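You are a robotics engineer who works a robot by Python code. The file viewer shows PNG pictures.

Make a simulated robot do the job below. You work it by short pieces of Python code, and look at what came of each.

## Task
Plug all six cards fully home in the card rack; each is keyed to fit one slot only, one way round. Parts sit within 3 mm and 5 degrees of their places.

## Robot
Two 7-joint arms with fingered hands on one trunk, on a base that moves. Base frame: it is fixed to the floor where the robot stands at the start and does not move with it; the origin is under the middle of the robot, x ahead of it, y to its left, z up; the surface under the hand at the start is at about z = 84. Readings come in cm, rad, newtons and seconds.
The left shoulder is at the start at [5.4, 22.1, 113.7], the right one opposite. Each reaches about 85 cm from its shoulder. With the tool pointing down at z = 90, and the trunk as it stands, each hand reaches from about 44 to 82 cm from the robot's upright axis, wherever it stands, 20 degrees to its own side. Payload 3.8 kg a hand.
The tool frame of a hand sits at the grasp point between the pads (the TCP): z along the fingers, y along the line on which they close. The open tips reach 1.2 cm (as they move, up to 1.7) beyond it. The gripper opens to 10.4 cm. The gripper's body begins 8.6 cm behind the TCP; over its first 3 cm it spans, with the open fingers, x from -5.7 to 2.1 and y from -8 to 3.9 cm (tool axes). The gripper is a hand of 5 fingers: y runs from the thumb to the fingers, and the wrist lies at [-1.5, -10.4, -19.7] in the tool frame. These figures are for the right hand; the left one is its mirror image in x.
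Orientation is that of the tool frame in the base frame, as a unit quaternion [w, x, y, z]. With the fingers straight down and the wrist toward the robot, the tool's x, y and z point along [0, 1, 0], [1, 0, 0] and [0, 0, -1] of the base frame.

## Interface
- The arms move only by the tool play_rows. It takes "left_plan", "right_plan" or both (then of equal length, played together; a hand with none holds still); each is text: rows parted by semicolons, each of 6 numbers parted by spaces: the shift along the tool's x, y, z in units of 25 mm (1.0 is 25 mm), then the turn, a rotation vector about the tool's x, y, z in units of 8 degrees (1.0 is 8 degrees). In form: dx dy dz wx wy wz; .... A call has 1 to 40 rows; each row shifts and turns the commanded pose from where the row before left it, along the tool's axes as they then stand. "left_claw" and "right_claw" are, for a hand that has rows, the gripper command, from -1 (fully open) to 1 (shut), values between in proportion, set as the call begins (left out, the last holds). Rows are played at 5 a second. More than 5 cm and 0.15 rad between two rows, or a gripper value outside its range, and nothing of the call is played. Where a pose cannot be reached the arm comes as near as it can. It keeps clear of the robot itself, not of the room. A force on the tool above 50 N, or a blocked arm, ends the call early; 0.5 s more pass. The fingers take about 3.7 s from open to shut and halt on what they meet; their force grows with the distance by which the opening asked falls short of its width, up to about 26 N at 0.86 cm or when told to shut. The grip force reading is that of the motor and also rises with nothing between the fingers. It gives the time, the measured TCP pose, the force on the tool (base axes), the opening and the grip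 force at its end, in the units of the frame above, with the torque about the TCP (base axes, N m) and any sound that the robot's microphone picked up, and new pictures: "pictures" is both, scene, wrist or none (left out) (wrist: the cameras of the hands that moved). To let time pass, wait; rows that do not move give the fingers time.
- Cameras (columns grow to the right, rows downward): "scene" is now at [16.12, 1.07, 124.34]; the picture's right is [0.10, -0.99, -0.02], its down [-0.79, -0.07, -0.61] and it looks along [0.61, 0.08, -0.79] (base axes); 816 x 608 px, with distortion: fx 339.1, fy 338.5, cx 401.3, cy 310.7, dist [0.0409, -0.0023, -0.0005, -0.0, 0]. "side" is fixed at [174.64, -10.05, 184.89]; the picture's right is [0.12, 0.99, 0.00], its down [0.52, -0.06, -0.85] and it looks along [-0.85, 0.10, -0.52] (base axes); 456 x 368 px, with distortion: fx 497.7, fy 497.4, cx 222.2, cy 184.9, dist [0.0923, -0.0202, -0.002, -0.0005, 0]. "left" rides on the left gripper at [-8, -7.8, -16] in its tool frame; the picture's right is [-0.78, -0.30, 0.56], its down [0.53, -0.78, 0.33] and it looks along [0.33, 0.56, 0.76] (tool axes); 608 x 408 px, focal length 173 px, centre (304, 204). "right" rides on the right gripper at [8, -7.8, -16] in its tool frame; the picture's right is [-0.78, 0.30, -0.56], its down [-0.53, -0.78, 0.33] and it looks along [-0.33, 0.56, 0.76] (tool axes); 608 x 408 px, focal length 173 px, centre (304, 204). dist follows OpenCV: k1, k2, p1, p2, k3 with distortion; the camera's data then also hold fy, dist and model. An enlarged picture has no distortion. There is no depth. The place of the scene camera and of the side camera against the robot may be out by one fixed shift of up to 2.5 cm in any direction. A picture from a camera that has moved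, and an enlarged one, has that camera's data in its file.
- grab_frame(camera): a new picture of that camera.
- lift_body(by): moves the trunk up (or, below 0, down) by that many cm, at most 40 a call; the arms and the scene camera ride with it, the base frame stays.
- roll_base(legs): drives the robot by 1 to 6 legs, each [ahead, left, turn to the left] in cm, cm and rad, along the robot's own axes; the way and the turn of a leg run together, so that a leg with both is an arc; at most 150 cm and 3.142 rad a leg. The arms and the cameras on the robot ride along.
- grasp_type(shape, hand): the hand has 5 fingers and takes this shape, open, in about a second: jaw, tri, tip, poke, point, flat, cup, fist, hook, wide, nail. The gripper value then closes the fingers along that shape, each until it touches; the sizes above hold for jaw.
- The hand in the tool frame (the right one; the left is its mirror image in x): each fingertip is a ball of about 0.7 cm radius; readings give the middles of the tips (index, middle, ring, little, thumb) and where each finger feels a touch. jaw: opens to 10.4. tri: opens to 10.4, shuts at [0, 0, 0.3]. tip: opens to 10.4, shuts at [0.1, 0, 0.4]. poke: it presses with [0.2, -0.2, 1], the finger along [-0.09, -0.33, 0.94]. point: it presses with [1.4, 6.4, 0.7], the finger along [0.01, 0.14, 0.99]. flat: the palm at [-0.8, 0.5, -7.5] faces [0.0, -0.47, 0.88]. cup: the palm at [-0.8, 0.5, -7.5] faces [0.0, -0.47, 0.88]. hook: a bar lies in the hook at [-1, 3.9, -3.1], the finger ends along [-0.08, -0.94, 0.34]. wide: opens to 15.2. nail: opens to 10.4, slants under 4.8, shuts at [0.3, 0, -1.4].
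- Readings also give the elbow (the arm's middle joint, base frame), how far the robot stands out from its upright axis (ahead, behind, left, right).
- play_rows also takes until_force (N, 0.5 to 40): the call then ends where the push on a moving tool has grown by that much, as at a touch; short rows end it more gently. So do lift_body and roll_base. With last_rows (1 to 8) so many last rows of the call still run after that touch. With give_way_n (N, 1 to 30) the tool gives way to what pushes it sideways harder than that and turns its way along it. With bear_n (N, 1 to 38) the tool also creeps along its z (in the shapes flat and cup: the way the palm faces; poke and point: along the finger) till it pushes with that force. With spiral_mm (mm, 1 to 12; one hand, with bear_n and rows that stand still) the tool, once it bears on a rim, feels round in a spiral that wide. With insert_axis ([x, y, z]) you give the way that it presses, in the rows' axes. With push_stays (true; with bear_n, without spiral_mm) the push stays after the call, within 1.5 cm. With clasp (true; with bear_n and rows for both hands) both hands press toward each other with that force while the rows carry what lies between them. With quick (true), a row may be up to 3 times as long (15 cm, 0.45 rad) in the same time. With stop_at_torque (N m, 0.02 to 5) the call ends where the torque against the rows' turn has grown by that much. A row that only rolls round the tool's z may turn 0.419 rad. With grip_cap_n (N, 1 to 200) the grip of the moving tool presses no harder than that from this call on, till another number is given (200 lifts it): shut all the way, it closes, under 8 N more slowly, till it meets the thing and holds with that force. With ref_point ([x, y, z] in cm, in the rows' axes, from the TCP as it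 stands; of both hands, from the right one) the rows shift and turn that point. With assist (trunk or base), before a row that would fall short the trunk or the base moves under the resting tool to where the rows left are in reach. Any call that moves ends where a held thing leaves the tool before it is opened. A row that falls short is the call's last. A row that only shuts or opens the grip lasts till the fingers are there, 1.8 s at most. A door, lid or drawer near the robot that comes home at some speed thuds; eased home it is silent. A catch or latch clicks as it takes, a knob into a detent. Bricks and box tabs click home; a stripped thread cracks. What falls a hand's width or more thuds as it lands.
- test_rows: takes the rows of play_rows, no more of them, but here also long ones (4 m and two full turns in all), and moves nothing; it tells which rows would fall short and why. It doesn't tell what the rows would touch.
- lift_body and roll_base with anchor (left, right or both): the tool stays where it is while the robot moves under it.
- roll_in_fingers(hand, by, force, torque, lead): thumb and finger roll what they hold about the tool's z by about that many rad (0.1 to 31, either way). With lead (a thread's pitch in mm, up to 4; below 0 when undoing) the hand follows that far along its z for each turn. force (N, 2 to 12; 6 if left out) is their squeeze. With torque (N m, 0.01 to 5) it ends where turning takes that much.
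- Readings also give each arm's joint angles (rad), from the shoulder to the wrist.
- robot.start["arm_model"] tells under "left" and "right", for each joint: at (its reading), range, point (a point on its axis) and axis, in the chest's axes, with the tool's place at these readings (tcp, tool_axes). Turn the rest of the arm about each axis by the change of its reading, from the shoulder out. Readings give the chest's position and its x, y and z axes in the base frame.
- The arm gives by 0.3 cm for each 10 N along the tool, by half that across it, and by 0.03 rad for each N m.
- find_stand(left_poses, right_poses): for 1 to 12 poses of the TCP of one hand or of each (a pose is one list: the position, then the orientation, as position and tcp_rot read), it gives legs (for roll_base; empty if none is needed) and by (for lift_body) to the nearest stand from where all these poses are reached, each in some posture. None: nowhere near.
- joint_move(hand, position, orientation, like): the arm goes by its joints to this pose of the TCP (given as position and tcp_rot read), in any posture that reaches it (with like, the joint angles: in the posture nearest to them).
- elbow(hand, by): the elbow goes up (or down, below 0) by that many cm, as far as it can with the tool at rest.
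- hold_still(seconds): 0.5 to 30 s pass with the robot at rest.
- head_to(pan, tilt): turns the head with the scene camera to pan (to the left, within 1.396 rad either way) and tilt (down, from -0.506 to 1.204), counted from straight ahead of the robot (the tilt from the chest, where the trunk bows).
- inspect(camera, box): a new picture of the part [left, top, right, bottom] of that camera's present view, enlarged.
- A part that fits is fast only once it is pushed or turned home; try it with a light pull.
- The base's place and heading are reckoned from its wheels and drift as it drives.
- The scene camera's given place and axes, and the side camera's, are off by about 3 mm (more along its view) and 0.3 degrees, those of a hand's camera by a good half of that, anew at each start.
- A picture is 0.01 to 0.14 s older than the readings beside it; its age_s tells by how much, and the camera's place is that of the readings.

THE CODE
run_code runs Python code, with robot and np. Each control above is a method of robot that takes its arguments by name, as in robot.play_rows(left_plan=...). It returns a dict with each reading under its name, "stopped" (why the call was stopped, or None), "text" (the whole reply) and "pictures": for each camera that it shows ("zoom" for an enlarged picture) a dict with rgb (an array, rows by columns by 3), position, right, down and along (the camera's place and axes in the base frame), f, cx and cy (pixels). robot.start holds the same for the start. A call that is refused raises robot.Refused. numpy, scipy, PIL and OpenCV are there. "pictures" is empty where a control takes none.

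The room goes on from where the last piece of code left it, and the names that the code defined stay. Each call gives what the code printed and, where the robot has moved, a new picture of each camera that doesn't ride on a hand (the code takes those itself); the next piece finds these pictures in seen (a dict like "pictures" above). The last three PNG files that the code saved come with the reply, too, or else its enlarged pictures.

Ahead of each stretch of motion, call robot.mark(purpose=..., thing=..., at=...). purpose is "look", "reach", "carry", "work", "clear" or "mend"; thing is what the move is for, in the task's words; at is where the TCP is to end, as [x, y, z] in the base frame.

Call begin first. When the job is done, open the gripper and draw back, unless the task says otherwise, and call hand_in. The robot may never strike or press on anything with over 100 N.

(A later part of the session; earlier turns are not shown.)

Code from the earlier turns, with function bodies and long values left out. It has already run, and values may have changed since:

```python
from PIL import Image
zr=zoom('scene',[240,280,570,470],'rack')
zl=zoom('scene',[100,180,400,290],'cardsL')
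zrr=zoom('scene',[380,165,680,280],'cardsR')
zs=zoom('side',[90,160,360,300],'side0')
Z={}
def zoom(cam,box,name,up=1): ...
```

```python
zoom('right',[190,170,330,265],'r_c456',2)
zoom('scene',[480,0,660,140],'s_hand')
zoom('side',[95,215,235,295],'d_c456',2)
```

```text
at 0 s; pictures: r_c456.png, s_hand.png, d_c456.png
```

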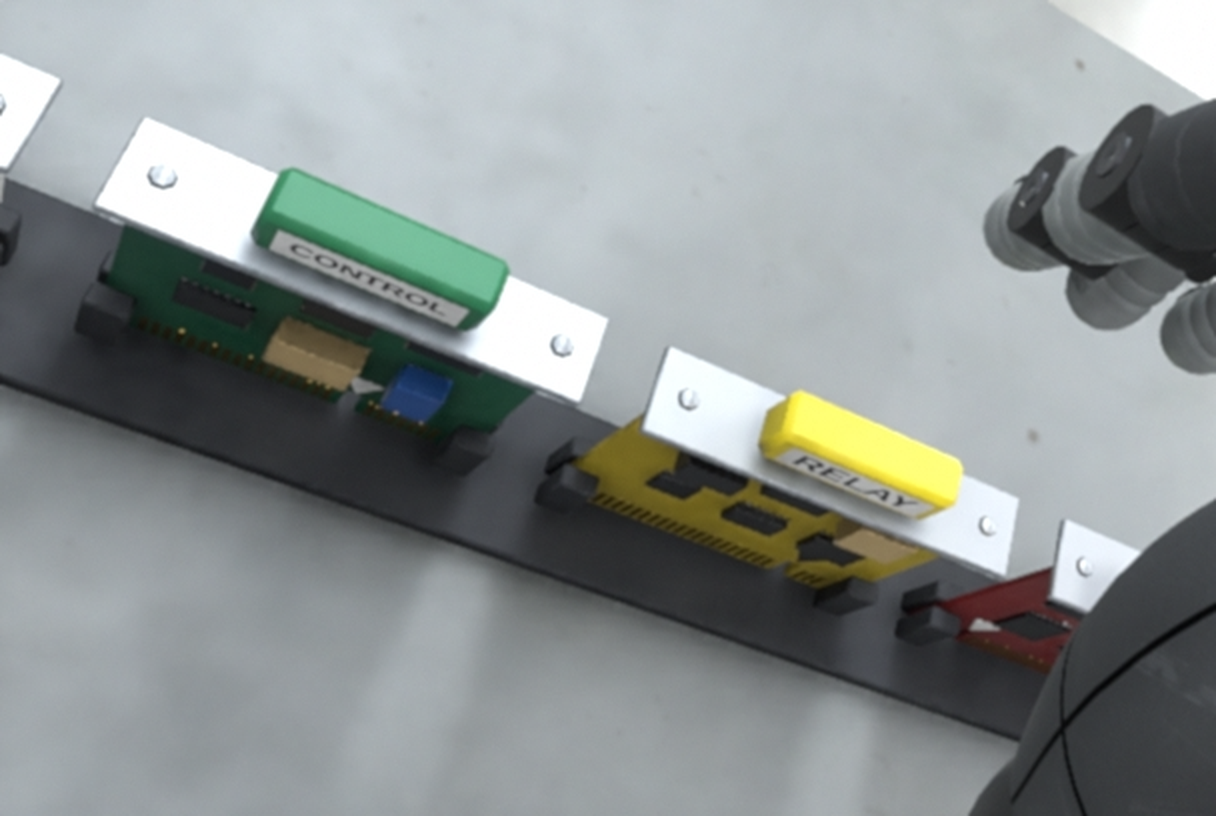

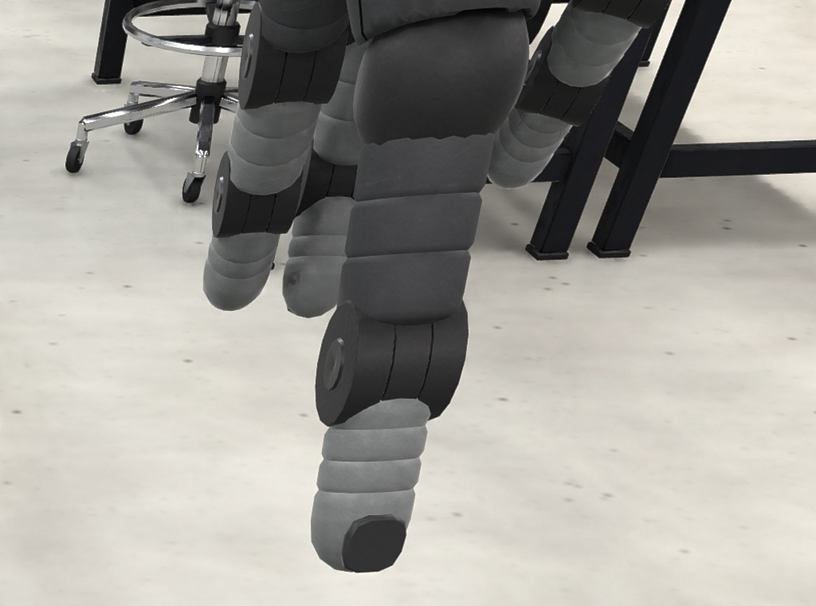

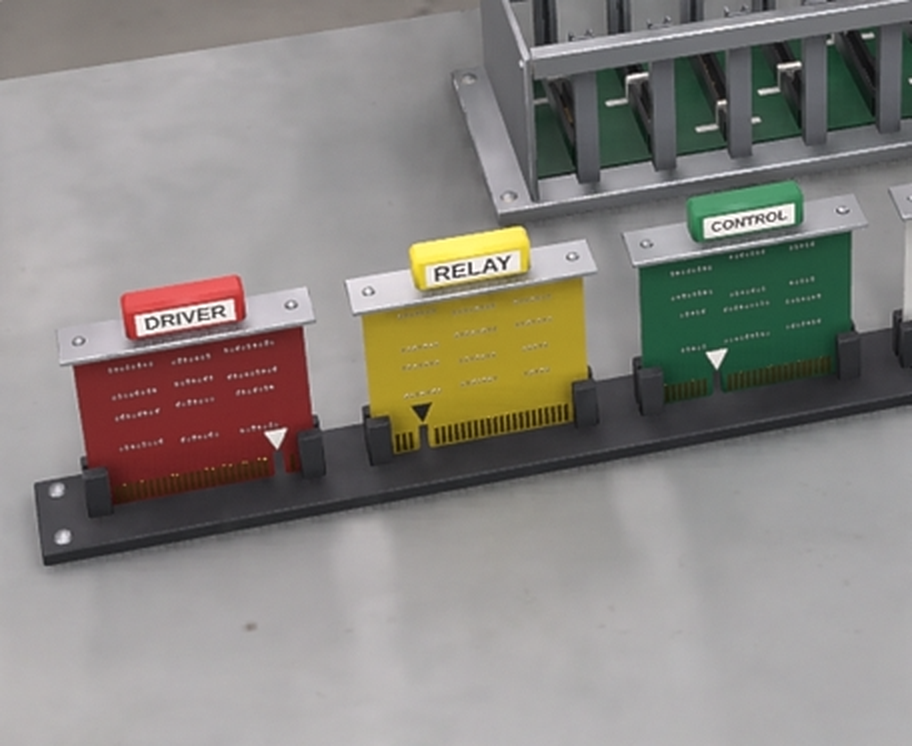

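```python
from scipy.spatial.transform import Rotation as Rot
from scipy.optimize import least_squares
np.set_printoptions(precision=3,suppress=True,linewidth=160)
obs={
's_c12':{'1L':(59,224),'1R':(334,212),'2L':(435,207),'2R':(707,195),'3L':(806,192),'sbNL':(147,454),'1FL':(51,206),'1FR':(372,192),'1NL':(20,249),'1NR':(353,235),'2FL':(420,190),'2FR':(737,176),'2NL':(401,232),'2NR':(729,218),'sp1':(271,497),'sp2':(68,112),'sp3':(232,77),'sp4':(709,94)},
's_c34':{'3L':(77,218),'3R':(364,206),'4L':(469,201),'4R':(753,188),'3FL':(54,200),'3FR':(391,185),'3NL':(46,245),'3NR':(392,230),'4FL':(441,183),'4FR':(772,169),'4NL':(443,228),'4NR':(786,213)},
's_c56':{'5L':(105,217),'5R':(378,204),'6L':(478,200),'6R':(748,188),'sbNR':(680,425),'5FL':(72,199),'5FR':(393,185),'5NL':(84,242),'5NR':(414,227),'6FL':(439,183),'6FR':(755,169),'6NL':(463,225),'6NR':(789,211),'sp5':(254,66),'sp6':(392,283)},
'l_c12':{'1L':(220,639),'1R':(470,455),'2L':(570,382),'2R':(862,167),'3L':(982,83),'sbNL':(307,734),'1FL':(179,622),'1FR':(470,405),'1NL':(222,690),'1NR':(526,470),'2FL':(517,370),'2FR':(855,118),'2NL':(576,433),'2NR':(930,177),'sp1':(464,705),'sp2':(159,438),'sp3':(211,274)},
'l_c34':{'2R':(105,717),'3L':(205,647),'3R':(492,436),'4L':(608,351),'4R':(953,97),'3FL':(149,642),'3FR':(481,395),'3NL':(214,691),'3NR':(564,436),'4FL':(535,355),'4FR':(932,59),'4NL':(621,395),'4NR':(1044,90)},
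'r_c23':{'2R':(572,371),'3L':(746,449),'3R':(1143,617),'2FR':(655,362),'2NR':(583,424),'3FL':(737,402),'3NL':(671,465),'3FR':(1193,601),'3NR':(1155,659),'sp4':(910,61)},
'r_c456':{'4L':(162,175),'4R':(562,345),'5L':(689,398),'5R':(988,525),'6L':(1085,566),'4FL':(145,118),'4NL':(95,205),'4FR':(607,319),'4NR':(581,400),'5FL':(669,347),'5NL':(643,429),'5FR':(1018,498),'5NR':(1005,573),'6FL':(1063,519),'6NL':(1051,597),'sp5':(1080,65),'sp6':(1033,436)},
'd_c456':{'6R':(78,341),'6L':(291,305),'5R':(368,291),'5L':(572,257),'4R':(646,244),'4L':(842,210),'sbNR':(57,490),'rbNR':(468,78)},
's_rackL':{'rbNL':(219,541),'k1':(374,294),'k3':(618,315),'k4':(736,242),'m1LF':(332,311),'m1RF':(433,306),'m1RN':(432,317),'m3LF':(570,331),'m3LN':(569,342),'m3RF':(672,325),'m3RN':(672,337),'m4LF':(685,259),'m4LN':(686,270),'m4RF':(784,254),'m4RN':(785,265)},
's_rackR':{'rbNR':(590,521),'k3':(52,350),'k4':(169,278),'k5':(304,370),'k6':(436,399),'m5LF':(246,386),'m5LN':(247,398),'m4LF':(118,295),'m4RF':(217,290),'wRF':(523,41)},
'l_rack':{'rbNL':(534,363)},
'r_rackL':{'k1':(93,137),'k3':(348,200),'k4':(497,147),'k5':(550,249),'m1LF':(57,119),'m1RF':(185,132),'m1RN':(176,145),'m3LF':(311,181),'m3LN':(304,194),'m3RF':(411,190),'m3RN':(406,203),'m4LF':(463,132),'m4LN':(457,143),'m4RF':(545,142),'m4RN':(541,153),'m5LF':(515,233),'m5LN':(509,245)},
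'r_rackR':{'k3':(65,165),'k4':(217,113),'k5':(268,215),'k6':(349,252),'m5LF':(232,199),'m5LN':(227,210),'wRF':(516,80)},
}
camof=lambda n:{'s':'scene','l':'left','r':'right','d':'side'}[n[0]]
CAMS=['scene','left','right','side']
def camRT(p,corr):
    R=np.stack([p['right'],p['down'],p['along']],1)
    U,_,Vt=np.linalg.svd(R); R=U@Vt
    return R,np.array(p['position'],float)
def proj(p,X,corr,cam):
    R,t=camRT(p,corr)
    if cam in('scene','side'): t=t+corr[:3]
    else: t=t+R@corr[:3]
    R=R@Rot.from_rotvec(corr[3:]).as_matrix()
    c=(np.asarray(X)-t)@R
    return np.stack([p['f']*c[...,0]/c[...,2]+p['cx'],p['f']*c[...,1]/c[...,2]+p['cy']],-1)
def ray(p,uv,corr,cam):
    R,t=camRT(p,corr)
    if cam in('scene','side'): t=t+corr[:3]
    else: t=t+R@corr[:3]
    R=R@Rot.from_rotvec(corr[3:]).as_matrix()
    d=R@np.array([(uv[0]-p['cx'])/p['f'],(uv[1]-p['cy'])/p['f'],1]); return t,d/np.linalg.norm(d)
def tri(rays):
    A=np.zeros((3,3));b=np.zeros(3)
    for t,d in rays:
        M=np.eye(3)-np.outer(d,d);A+=M;b+=M@t
    return np.linalg.solve(A,b)
def BA(obs):
    names=sorted({k for o in obs.values() for k in o})
    names=[k for k in names if len({camof(n) for n in obs if k in obs[n]})>1]
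    X0=np.array([tri([ray(Z[n],obs[n][k],np.zeros(6),camof(n)) for n in obs if k in obs[n]]) for k in names])
    idx={k:i for i,k in enumerate(names)}
    def res(x,ret=False):
        C=x[:24].reshape(4,6);X=x[24:].reshape(-1,3);r=[];info=[]
        for n,o in obs.items():
            c=camof(n);ks=[k for k in o if k in idx]
            e=proj(Z[n],X[[idx[k] for k in ks]],C[CAMS.index(c)],c)-np.array([o[k] for k in ks])
            r.append(e.ravel()/1.2); info+= [(n,k,ee) for k,ee in zip(ks,e)]
        r.append(C[0,:3]/1.5);r.append(C[3,:3]/1.5);r.append(C[1,:3]/.2);r.append(C[2,:3]/.2)
        r.append(C[[0,3],3:].ravel()/.005);r.append(C[[1,2],3:].ravel()/.003)
        return info if ret else np.concatenate(r)
    s=least_squares(res,np.r_[np.zeros(24),X0.ravel()],loss='soft_l1')
    return s,names,res(s.x,True)
s,names,info=BA(obs)
C={c:s.x[6*i:6*i+6] for i,c in enumerate(CAMS)}
for c in CAMS: print(c,C[c][:3],np.degrees(C[c][3:]))
P={k:v for k,v in zip(names,s.x[24:].reshape(-1,3))}
for k in names: print(k,P[k])
print([(n,k,e.round(1)) for n,k,e in info if np.abs(e).max()>1.5])
```

```text
scene [-0.656 -0.218 -1.744] [-0.214  0.138 -0.006]
left [ 0.05  -0.039 -0.061] [0.095 0.013 0.098]
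right [-0.058 -0.054 -0.024] [ 0.086 -0.024 -0.041]
side [ 1.233  0.103 -0.928] [-0.072 -0.127 -0.052]
1FL [50.861 43.747 93.627]
1FR [52.576 32.825 93.629]
1L [49.84  42.718 93.725]
1NL [48.525 43.33  93.667]
1NR [50.269 32.423 93.599]
1R [51.295 33.54  93.709]
2FL [52.834 31.186 93.624]
2FR [54.561 20.274 93.614]
2L [51.817 30.135 93.733]
2NL [50.514 30.761 93.672]
2NR [52.25  19.893 93.645]
2R [53.283 20.952 93.711]
3FL [54.741 18.576 93.627]
3FR [56.44   7.702 93.66 ]
3L [53.723 17.544 93.728]
3NL [52.44  18.208 93.637]
3NR [54.172  7.338 93.676]
3R [55.188  8.385 93.692]
4FL [56.731  6.024 93.573]
4FR [58.418 -4.831 93.635]
4L [55.71   5.005 93.711]
4NL [54.447  5.659 93.559]
4NR [56.178 -5.249 93.577]
4R [57.165 -4.174 93.706]
5FL [58.644 -6.52  93.67 ]
5FR [ 60.452 -17.439  93.602]
5L [57.715 -7.569 93.673]
5NL [56.399 -6.886 93.58 ]
5NR [ 58.272 -17.824  93.484]
5R [ 59.146 -16.724  93.707]
6FL [ 60.641 -19.015  93.642]
6L [ 59.701 -20.123  93.676]
6NL [ 58.311 -19.37   93.627]
6R [ 61.154 -29.293  93.675]
k1 [32.415 13.247 86.183]
k3 [32.478  5.097 86.129]
k4 [35.505  1.478 86.115]
k5 [32.556 -3.042 86.169]
k6 [31.993 -7.223 86.128]
m1LF [32.343 14.998 84.704]
m1RF [32.905 11.628 84.594]
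m1RN [32.479 11.536 84.643]
m3LF [32.432  6.835 84.636]
m3LN [32.013  6.758 84.692]
m3RF [32.981  3.439 84.629]
m3RN [32.543  3.345 84.648]
m4LF [35.466  3.218 84.663]
m4LN [35.026  3.131 84.718]
m4RF [36.003 -0.191 84.64 ]
m4RN [35.569 -0.267 84.674]
m5LF [32.49  -1.342 84.708]
m5LN [32.065 -1.403 84.727]
rbNL [24.684 16.389 84.499]
rbNR [ 29.179 -12.095  84.464]
sbNL [47.864 44.451 84.23 ]
sbNR [ 59.877 -31.454  84.221]
sp1 [46.775 39.217 83.461]
sp2 [52.68  42.318 96.255]
sp3 [56.505 38.995 95.372]
sp4 [74.89  30.545 83.446]
sp5 [ 86.35  -18.935  83.329]
sp6 [ 68.921 -22.583  83.412]
wRF [40.936 -9.038 93.292]
[('s_c12', 'sp2', array([ 2.6, -1. ])), ('s_c12', 'sp3', array([ 2.9, -1.1])), ('s_c34', '3NR', array([-0.4, -2.4])), ('s_c34', '4FL', array([0.2, 1.5])), ('s_c34', '4NL', array([1.7, 0.1])), ('s_c56', '5FR', array([-1.5,  0.1])), ('s_c56', '5NL', array([ 1.8, -0. ])), ('l_c12', 'sp2', array([-0.4, 97.7])), ('l_c12', 'sp3', array([ -0.4, 104.1])), ('r_c23', '2NR', array([0. , 2.3])), ('r_c23', '3NR', array([0.6, 3.6])), ('r_c456', '4NR', array([-0.5,  1.9])), ('l_rack', 'rbNL', array([-0.4,  2. ])), ('r_rackR', 'k4', array([-1.6, -0.1]))]
at 0 s; pictures: none, as the robot has not moved
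```

```python
for n in obs:
    for k in ('sp2','sp3'): obs[n].pop(k,None)
zoom('scene',[270,295,406,345],'s_gFL')
zoom('scene',[250,385,386,440],'s_gNL')
zoom('right',[0,255,101,323],'r_gFL',2)
```

```text
at 0 s; pictures: s_gFL.png, s_gNL.png, r_gFL.png
```

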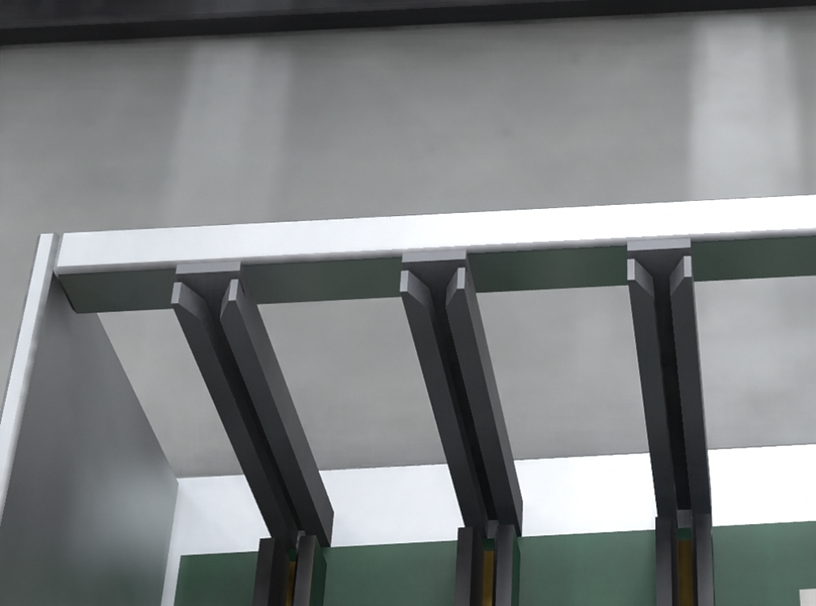

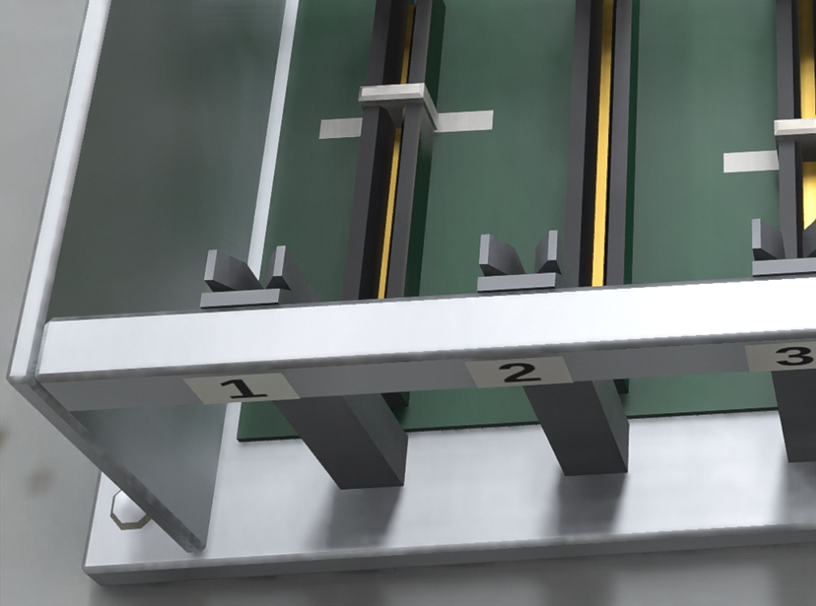

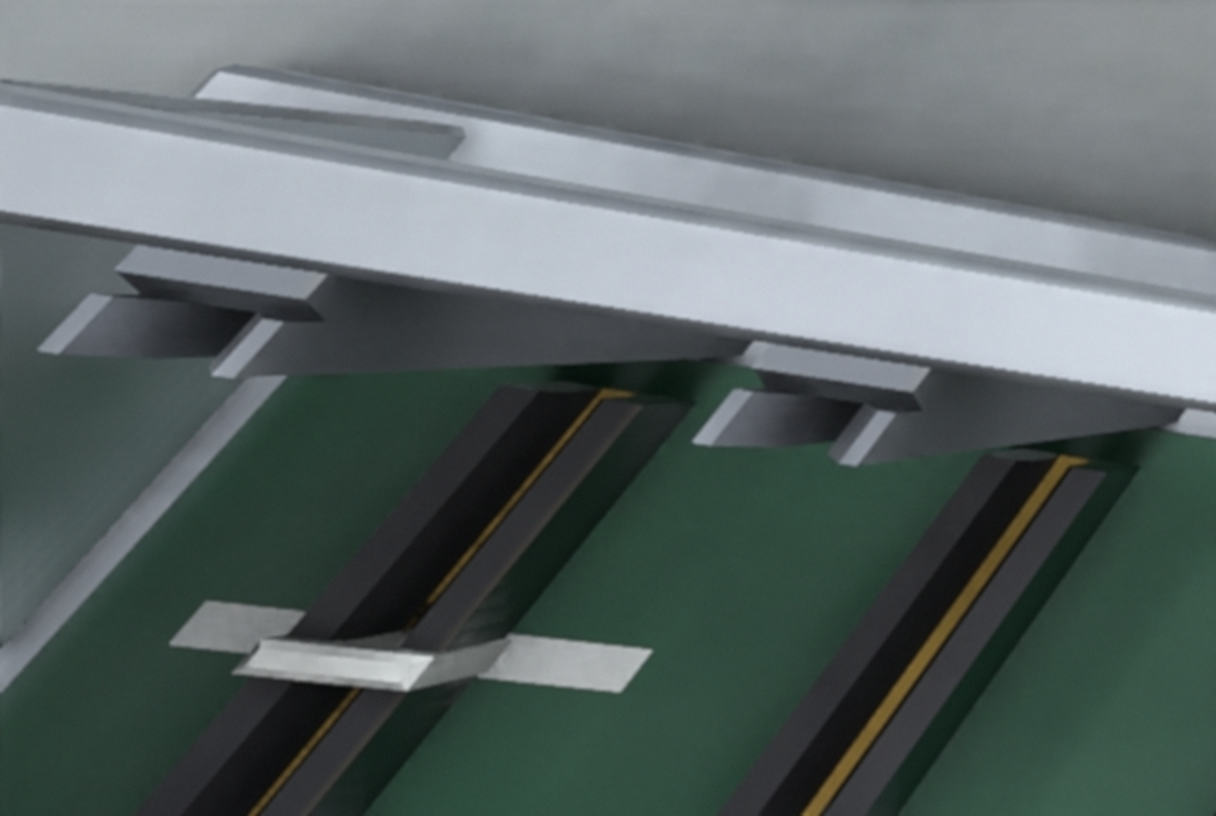

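```python
zoom('scene',[395,285,531,345],'s_gFR')
zoom('scene',[425,375,561,440],'s_gNR')
zoom('right',[135,280,240,350],'r_gFR',2)
```

```text
at 0 s; pictures: s_gFR.png, s_gNR.png, r_gFR.png
```

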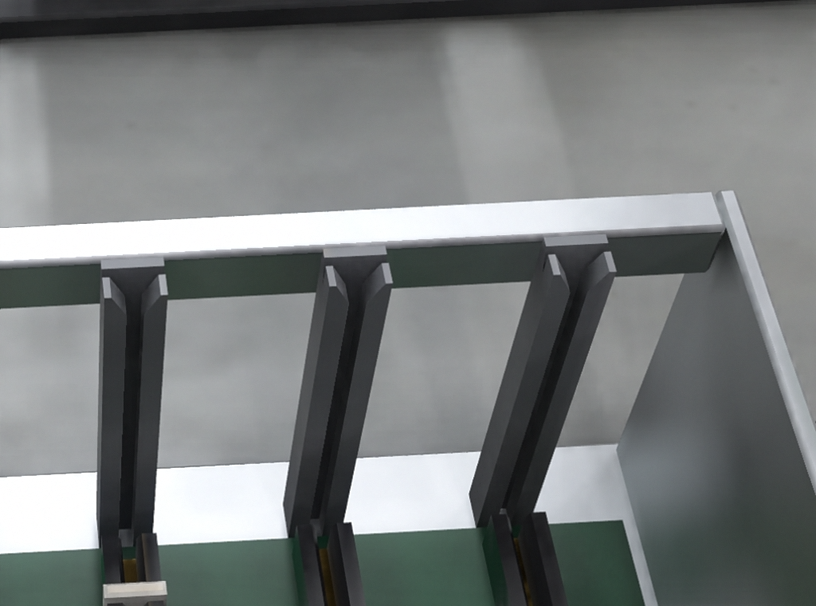

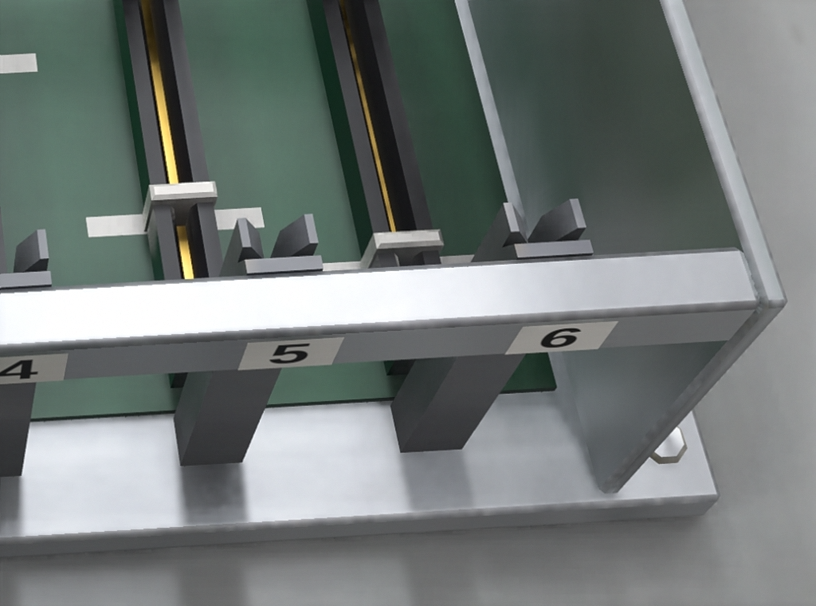

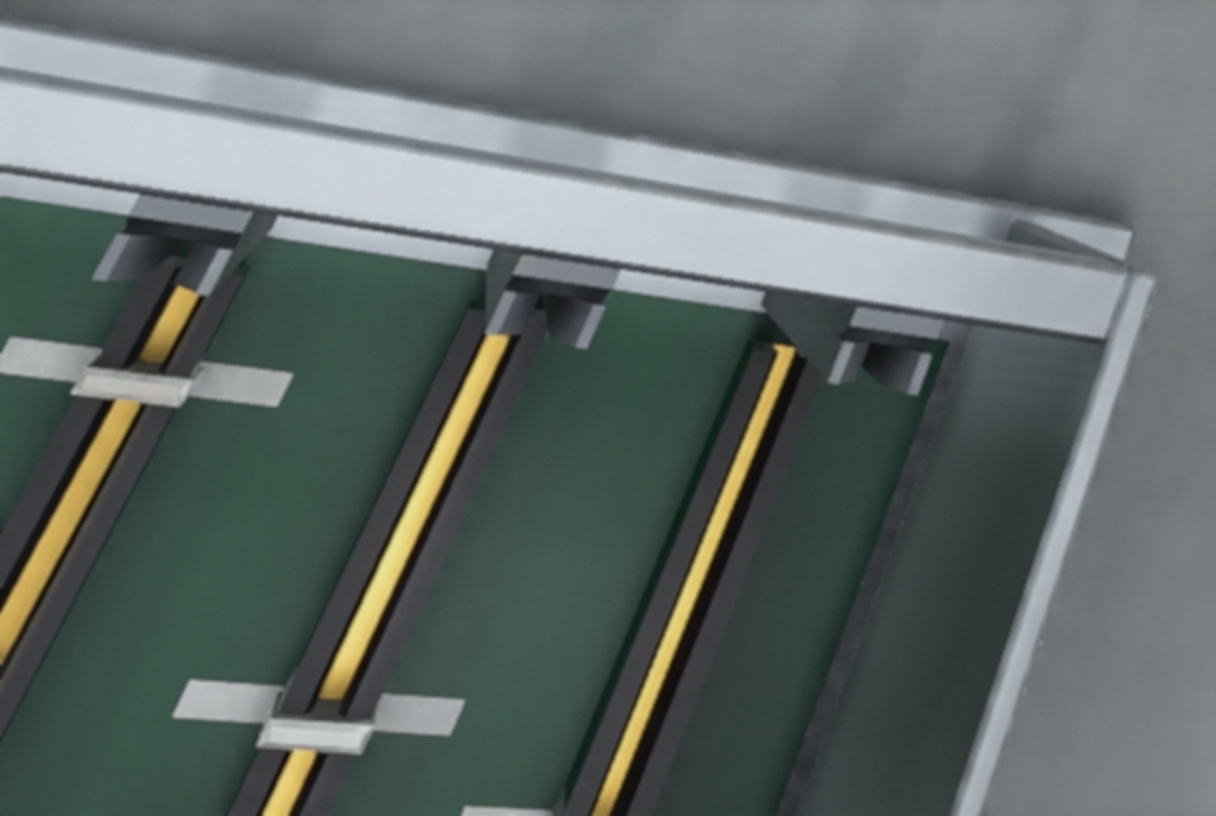

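```python
zoom('right',[110,340,215,408],'r_gNR',2)
zoom('left',[505,215,608,300],'l_gFL',2)
zoom('side',[162,168,262,240],'d_rack',2)
```

```text
at 0 s; pictures: r_gNR.png, l_gFL.png, d_rack.png
```

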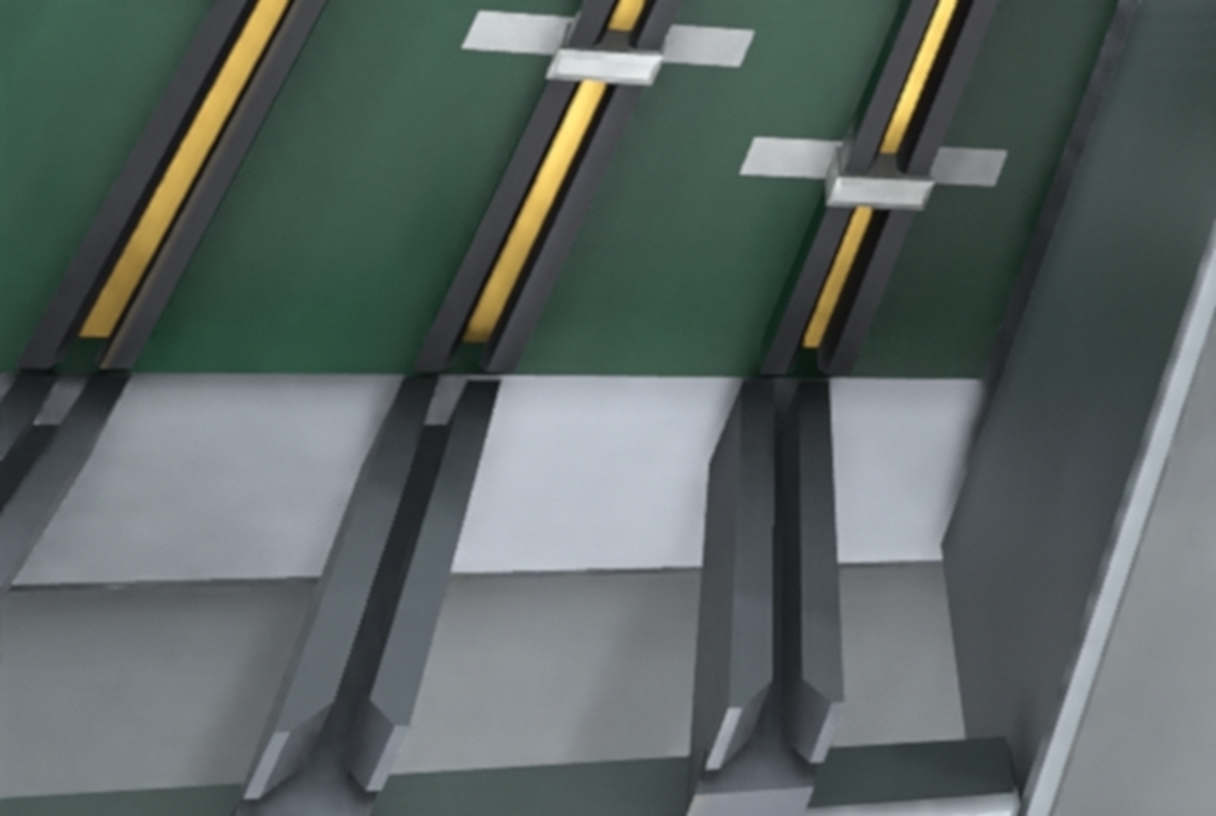

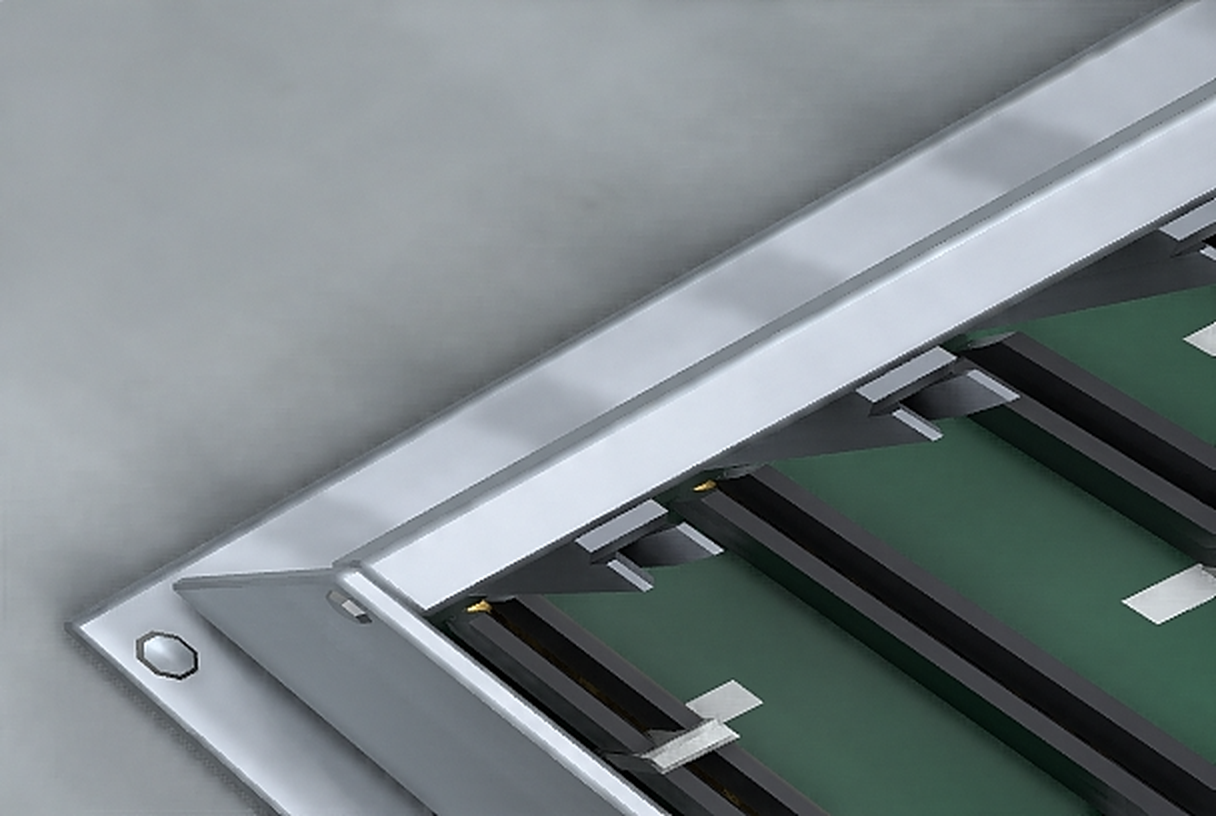

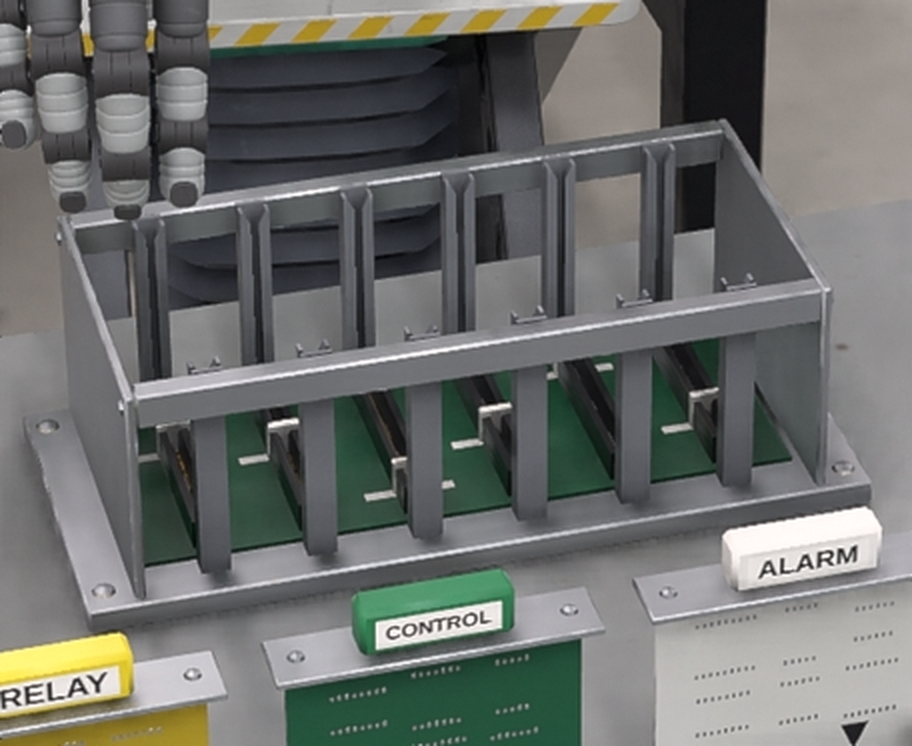

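```python
obs.update({
's_gFL':{'gF1L':(177,293),'gF1R':(233,290),'gF1B':(208,268.5),'gF2L':(405,281),'gF2R':(461,278),'gF2B':(434,256.5),'gF3L':(631,269),'gF3R':(687,266),'gF3B':(658,244.5)},
'r_gFL':{'gF1L':(75,323),'gF1R':(246,347),'gF1B':(222,273),'gF2L':(723,417),'gF2R':(864,436),'gF2B':(838,367),'m1LF':(206,600),'m1RF':(653,650),'m1RN':(622,692)},
'l_gFL':{'gF1L':(630,574),'gF1R':(701,540),'gF1B':(622,526),'gF2L':(918,423),'gF2R':(993,385),'gF2B':(907,375),'rbFL':(167,654),'m1RF':(733,680),'m1RN':(763,702),'m3LF':(1122,602),'m3LN':(1158,624)},
's_gFR':{'gF4L':(107,287),'gF4R':(163,285),'gF4B':(133,263),'gF5L':(331,276),'gF5R':(387,273),'gF5B':(355,251.5),'gF6L':(554,264),'gF6R':(610,261),'gF6B':(576,240.5)},
'r_gFR':{'gF4L':(112,256),'gF4R':(209,271),'gF4B':(189,214),'gF5L':(502,312),'gF5R':(589,326),'gF5B':(565,272),'gF6L':(842,362),'gF6R':(919,373),'gF6B':(898,323)},
's_gNL':{'gN1L':(211,264),'gN1R':(279,260),'gN1B':(240,298.5),'gN2L':(485,249),'gN2R':(553,245),'gN2B':(516,283),'gN3L':(757,233),'m1LF':(321,120),'m1RF':(493,110),'m1RN':(492,129),'m3LF':(724,153),'m3LN':(724,172)},
's_gNR':{'gN4R':(42,244),'gN5L':(244,233),'gN5R':(311,229),'gN5B':(283,264.5),'gN6L':(511,218),'gN6R':(577,214),'gN6B':(554,248.5)},
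'r_gNR':{'gN5L':(268,764),'gN5R':(388,758),'gN6L':(724,738),'gN6R':(828,731)},
'd_rack':{'rbNR':(48,427),'rbFL':(843,467),'4R':(295,656),'4L':(569,609),'3R':(668,592),'5L':(193,674)},
})
s,names,info=BA(obs)
C={c:s.x[6*i:6*i+6] for i,c in enumerate(CAMS)}
for c in CAMS: print(c,C[c][:3],np.degrees(C[c][3:]))
P={k:v for k,v in zip(names,s.x[24:].reshape(-1,3))}
for k in names:
    if k[0] in 'gkrs': print(k,P[k])
print([(n,k,e.round(1)) for n,k,e in info if np.abs(e).max()>2])
# structured model
def Rz(a): return Rot.from_rotvec([0,0,a]).as_matrix()
par0=dict(rx=32.5,ry=3,rz=93.2,ra=.157,pitch=4.0,gu=4.4,gv=.5,gb=4.9,sz=93.7,sd=4.65,pl=5.52,pw=1.18,pz=-.08)
for i in range(1,7):
    m=(P[f'{i}L']+P[f'{i}R'])/2; par0[f'cx{i}']=m[0];par0[f'cy{i}']=m[1];par0[f'ca{i}']=.157
def mpt(k,q):
    if k[0]=='g':
        sg=1 if k[1]=='F' else -1;i=int(k[2]);v=(3.5-i)*q['pitch']
        l=[sg*q['gb'],v,0] if k[3]=='B' else [sg*q['gu'],v+(q['gv'] if k[3]=='L' else -q['gv']),0]
        return np.array([q['rx'],q['ry'],q['rz']])+Rz(q['ra'])@l
    if k[0] in '123456':
        i=k[0]
        if len(k)==2: l=[0,q['sd']*(1 if k[1]=='L' else -1),0]
        else: l=[q['pw']*(1 if k[1]=='F' else -1),q['pl']*(1 if k[2]=='L' else -1),q['pz']]
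        return np.array([q['cx'+i],q['cy'+i],q['sz']])+Rz(q['ca'+i])@l
    return None
free=[k for k in names if mpt(k,par0) is None]
pk=list(par0)
def res2(x,ret=False):
    Cc=x[:24].reshape(4,6);q=dict(zip(pk,x[24:24+len(pk)]));X=dict(zip(free,x[24+len(pk):].reshape(-1,3)));r=[];info=[]
    for n,o in obs.items():
        c=camof(n);ks=[k for k in o if k in X or k[0] in 'g123456']
        e=proj(Z[n],np.array([X[k] if k in X else mpt(k,q) for k in ks]),Cc[CAMS.index(c)],c)-np.array([o[k] for k in ks])
        r.append(e.ravel()/1.2); info+= [(n,k,ee) for k,ee in zip(ks,e)]
    r+=[Cc[0,:3]/1.5,Cc[3,:3]/1.5,Cc[1,:3]/.2,Cc[2,:3]/.2,Cc[[0,3],3:].ravel()/.005,Cc[[1,2],3:].ravel()/.003]
    return info if ret else np.concatenate(r)
s2=least_squares(res2,np.r_[s.x[:24],[par0[k] for k in pk],np.array([P[k] for k in free]).ravel()],loss='soft_l1',x_scale='jac')
C={c:s2.x[6*i:6*i+6] for i,c in enumerate(CAMS)}
for c in CAMS: print(c,C[c][:3],np.degrees(C[c][3:]))
Q=dict(zip(pk,s2.x[24:24+len(pk)]));print({k:round(v,4) for k,v in Q.items()})
P2=dict(zip(free,s2.x[24+len(pk):].reshape(-1,3)))
print([(n,k,e.round(1)) for n,k,e in res2(s2.x,True) if np.abs(e).max()>2.5])
RC=np.array([Q['rx'],Q['ry'],Q['rz']]);RR=Rz(Q['ra'])
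for k in free: print(k,(P2[k]-RC)@RR)
def hit(n,uv,p0,nrm):
    t,d=ray(Z[n],uv,C[camof(n)],camof(n)); return t+d*((p0-t)@nrm)/(d@nrm)
print('k2',(hit('r_rackL',(130,306),P2['k3'],np.array([0,0,1.]))-RC)@RR)
notch={1:('s_c12',(303,391),(321,419)),2:('s_c12',(667,375),(677,402)),3:('s_c34',(193,400),(198,431)),4:('s_c34',(637,381),(635,410)),5:('s_c56',(254,390),(245,420)),6:('s_c56',(427,381),(411,410))}
for i,(n,a,b) in notch.items():
    c=np.array([Q[f'cx{i}'],Q[f'cy{i}'],Q['sz']]);R=Rz(Q[f'ca{i}'])
    print(i,(hit(n,a,c-R[:,0]*.08,R[:,0])-c)@R,(hit(n,b,c-R[:,0]*.08,R[:,0])-c)@R, (c-RC)@RR)
```

```text
scene [-0.637 -0.194 -1.73 ] [-0.18   0.129 -0.015]
left [ 0.042 -0.044 -0.02 ] [0.079 0.061 0.066]
right [-0.038 -0.031 -0.053] [ 0.148 -0.065  0.005]
side [ 1.109  0.168 -0.97 ] [-0.071 -0.135 -0.025]
gF1B [36.246 13.855 93.44 ]
gF1L [35.657 14.27  93.453]
gF1R [35.811 13.28  93.463]
gF2B [36.88   9.893 93.467]
gF2L [36.292 10.286 93.453]
gF2R [36.449  9.314 93.47 ]
gF4B [38.145  1.923 93.469]
gF4L [37.565  2.329 93.462]
gF4R [37.703  1.375 93.46 ]
gF5B [38.775 -2.041 93.471]
gF5L [38.201 -1.65  93.439]
gF5R [38.343 -2.631 93.462]
gF6B [39.416 -6.042 93.449]
gF6L [38.829 -5.626 93.459]
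gF6R [38.985 -6.609 93.463]
gN5L [28.591 -3.18  93.431]
gN5R [28.746 -4.169 93.444]
gN6L [29.219 -7.153 93.43 ]
gN6R [29.383 -8.147 93.423]
k1 [32.423 13.261 86.271]
k3 [32.49   5.122 86.211]
k4 [35.515  1.509 86.196]
k5 [32.572 -3.004 86.247]
k6 [32.011 -7.18  86.204]
rbFL [35.758 18.061 84.582]
rbNL [24.705 16.391 84.587]
rbNR [ 29.218 -12.043  84.495]
sbNL [47.831 44.38  84.356]
sbNR [ 59.876 -31.388  84.302]
sp1 [46.749 39.163 83.583]
sp4 [74.888 30.589 83.528]
sp5 [ 86.263 -18.849  83.456]
sp6 [ 68.868 -22.493  83.526]
[('s_c34', '3NR', array([-0.4, -2.5])), ('r_c23', '2NR', array([0.1, 2.5])), ('r_c23', '3NR', array([0.6, 3.5])), ('l_rack', 'rbNL', array([-0.4,  2.3]))]
scene [-0.662 -0.219 -1.723] [-0.205  0.161 -0.044]
left [ 0.035 -0.035 -0.005] [0.07  0.141 0.048]
right [-0.02  -0.026 -0.057] [ 0.091 -0.051 -0.04 ]
side [ 0.921  0.183 -1.069] [-0.075 -0.148  0.055]
{'rx': np.float64(32.4838), 'ry': np.float64(3.019), 'rz': np.float64(93.4516), 'ra': np.float64(0.1579), 'pitch': np.float64(4.0303), 'gu': np.float64(4.8626), 'gv': np.float64(0.4972), 'gb': np.float64(5.3833), 'sz': np.float64(93.7805), 'sd': np.float64(4.6369), 'pl': np.float64(5.5069), 'pw': np.float64(1.161), 'pz': np.float64(-0.1023), 'cx1': np.float64(50.5021), 'cy1': np.float64(38.0212), 'ca1': np.float64(0.1575), 'cx2': np.float64(52.495), 'cy2': np.float64(25.4929), 'ca2': np.float64(0.1582), 'cx3': np.float64(54.4067), 'cy3': np.float64(12.932), 'ca3': np.float64(0.1574), 'cx4': np.float64(56.3902), 'cy4': np.float64(0.3964), 'ca4': np.float64(0.1573), 'cx5': np.float64(58.3681), 'cy5': np.float64(-12.1434), 'ca5': np.float64(0.1594), 'cx6': np.float64(60.3315), 'cy6': np.float64(-24.6585), 'ca6': np.float64(0.1572)}
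[('r_c23', '3NR', array([0.6, 4.6])), ('r_gFL', 'gF2B', array([2.8, 1.1])), ('r_gFR', 'gF4R', array([3.8, 0.1]))]
k1 [ 1.502 10.08  -7.184]
k3 [ 0.289  2.031 -7.236]
k4 [ 2.708 -2.014 -7.252]
k5 [-0.909 -6.007 -7.193]
k6 [ -2.119 -10.043  -7.232]
m1LF [ 1.716 11.815 -8.683]
m1RF [ 1.712  8.367 -8.683]
m1RN [ 1.298  8.362 -8.692]
m3LF [ 0.5    3.739 -8.678]
m3LN [ 0.095  3.736 -8.662]
m3RF [ 0.525  0.316 -8.732]
m3RN [ 0.078  0.293 -8.714]
m4LF [ 2.941 -0.293 -8.7  ]
m4LN [ 2.494 -0.308 -8.645]
m4RF [ 2.937 -3.739 -8.722]
m4RN [ 2.498 -3.744 -8.687]
m5LF [-0.709 -4.321 -8.651]
m5LN [-1.137 -4.314 -8.632]
rbFL [ 5.55  14.293 -8.896]
rbNL [-5.626 14.38  -8.87 ]
rbNR [ -5.643 -14.395  -8.931]
sbNL [21.621 38.392 -9.141]
sbNR [ 21.559 -38.3    -9.098]
sp1 [19.731 33.409 -9.91 ]
sp4 [46.154 20.501 -9.956]
sp5 [ 49.594 -30.086  -9.979]
sp6 [ 31.866 -30.96   -9.912]
wRF [  6.417 -13.234  -0.084]
k2 [-3.272  6.073 -7.236]
1 [-0.08   0.476 -8.055] [-0.08   0.541 -9.583] [23.299 31.732  0.329]
2 [-0.08  -0.877 -8.118] [-0.08  -0.838 -9.583] [23.297 19.047  0.329]
3 [-0.08   2.13  -7.978] [-0.08   2.186 -9.537] [23.209  6.341  0.329]
4 [-0.08  -1.513 -8.065] [-0.08  -1.562 -9.519] [23.196 -6.35   0.329]
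5 [-0.08  -2.716 -8.006] [-0.08  -2.809 -9.542] [ 23.177 -19.045   0.329]
6 [-0.08   3.316 -7.938] [-0.08   3.377 -9.403] [ 23.148 -31.713   0.329]
at 0 s; pictures: none, as the robot has not moved
```

```python
def tri2(lst): return tri([ray(Z[n],uv,C[camof(n)],camof(n)) for n,uv in lst])
def cardT(i): return np.array([Q[f'cx{i}'],Q[f'cy{i}'],Q['sz']+Q['pz']]),Rz(Q[f'ca{i}'])
c,R=cardT(2)
for l in ([('s_c12',(482,152)),('l_c12',(609,304))],[('s_c12',(628,146)),('l_c12',(772,185))],[('s_c12',(621,161)),('l_c12',(799,210))],[('s_c12',(474,169)),('l_c12',(634,331))]):
    print((tri2(l)-c)@R)
c,R=cardT(4)
print('label',[(tri2(l)-c)@R for l in ([('s_c34',(549,174)),('r_c456',(277,230))],[('s_c34',(549,205)),('r_c456',(268,248))],[('s_c34',(684,168)),('r_c456',(470,311))],[('s_c34',(681,199)),('r_c456',(455,327))])])
print('board edge',(hit('s_c34',(458,240),c-R[:,0]*.08,R[:,0])-c)@R,(hit('s_c34',(758,228),c-R[:,0]*.08,R[:,0])-c)@R)
def q2R(q): return Rot.from_quat([q[1],q[2],q[3],q[0]]).as_matrix()
def R2q(R):
    q=Rot.from_matrix(R).as_quat(); return [float(q[3]),float(q[0]),float(q[1]),float(q[2])]
R0=np.array([[0,1,0],[1,0,0],[0,0,-1.]]).T
def Rd(yaw): return Rz(yaw)@R0
def rows(p,R,poses):
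    out=[]
    for p2,R2 in poses:
        d=R.T@(np.asarray(p2)-p)/2.5; w=np.degrees(Rot.from_matrix(R.T@R2).as_rotvec())/8
        out.append(' '.join(f'{v:.4f}' for v in np.r_[d,w])); p,R=np.asarray(p2,float),R2
    return '; '.join(out)
st=robot.start
def slotP(j): return RC+RR@np.array([0,(3.5-j)*Q['pitch'],0])
plan={1:('left',3),2:('left',5),3:('right',6),4:('right',1),5:('right',4),6:('right',2)}
a=Q['ra']
for i,(h,j) in plan.items():
    c,_=cardT(i);sg=1 if h=='right' else -1
    sp=slotP(j)
    poses=[(c+[0,0,6],Rd(a)),(c+[0,0,1.2],Rd(a)),(c+[0,0,15],Rd(a)),(np.r_[sp[:2],108.5],Rd(a+sg*np.pi/2)),(np.r_[sp[:2],102],Rd(a+sg*np.pi/2)),(np.r_[sp[:2],95],Rd(a+sg*np.pi/2))]
    r=robot.test_rows(**{h+'_plan':rows(np.array(st[h+'_position']),q2R(st[h+'_tcp_rot']),poses)})
    print(i,h,j,r['text'])
```

```text
[0.565 2.501 1.795]
[ 0.45  -2.47   1.886]
[-0.476 -2.433  1.95 ]
[-0.389  2.524  1.802]
label [array([-0.779,  2.153,  1.524]), array([-0.735,  2.125,  0.347]), array([-0.767, -2.126,  1.519]), array([-0.777, -2.134,  0.381])]
board edge [-0.08   5.023 -1.342] [-0.08  -5.012 -1.399]
1 left 3 every row is in reach
left fingertips at the last pose, as now bent (base frame): [[32.6, -0.8, 94.7], [34.3, -0.6, 94.6], [36.0, -0.5, 95.0], [37.4, 0.1, 96.9], [31.4, 10.8, 94.8]]
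2 left 5 every row is in reach
left fingertips at the last pose, as now bent (base frame): [[33.9, -8.8, 94.7], [35.6, -8.6, 94.6], [37.3, -8.4, 95.1], [38.7, -7.9, 97.0], [32.6, 2.9, 94.8]]
3 right 6 right hand would fall short: row 4, 5, 6 (row 4: joint 7 at its end (1 is at the shoulder); short by 9.1 cm and 0.524 rad; another posture of the arm reaches the last pose; with assist the robot looks for a place from which the rows are in reach)
right fingertips at the last pose, as now bent (base frame): [[32.5, -1.3, 94.8], [34.1, -0.9, 94.7], [35.8, -0.6, 95.1], [37.3, -0.6, 97.0], [34.9, -12.7, 94.9]]
4 right 1 right hand would fall short: row 4, 5, 6 (row 4: joint 7 at its end (1 is at the shoulder); short by 4.3 cm and 0.244 rad; another posture of the arm reaches the last pose; with assist the robot looks for a place from which the rows are in reach)
right fingertips at the last pose, as now bent (base frame): [[29.3, 18.6, 94.8], [30.9, 19.0, 94.7], [32.6, 19.3, 95.1], [34.1, 19.3, 97.0], [31.7, 7.2, 94.9]]
5 right 4 right hand would fall short: row 4, 5, 6 (row 4: joint 7 at its end (1 is at the shoulder); short by 11.0 cm and 0.611 rad; another posture of the arm reaches the last pose; with assist the robot looks for a place from which the rows are in reach)
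right fingertips at the last pose, as now bent (base frame): [[31.2, 6.7, 94.8], [32.8, 7.1, 94.7], [34.5, 7.3, 95.1], [36.0, 7.4, 97.0], [33.6, -4.8, 94.9]]
6 right 2 right hand would fall short: row 4, 5, 6 (row 4: joint 7 at its end (1 is at the shoulder); short by 16.7 cm and 0.593 rad; another posture of the arm reaches the last pose; with assist the robot looks for a place from which the rows are in reach)
right fingertips at the last pose, as now bent (base frame): [[29.9, 14.6, 94.8], [31.6, 15.0, 94.7], [33.2, 15.3, 95.1], [34.8, 15.3, 97.0], [32.4, 3.2, 94.9]]
at 0 s; pictures: scene, side
```

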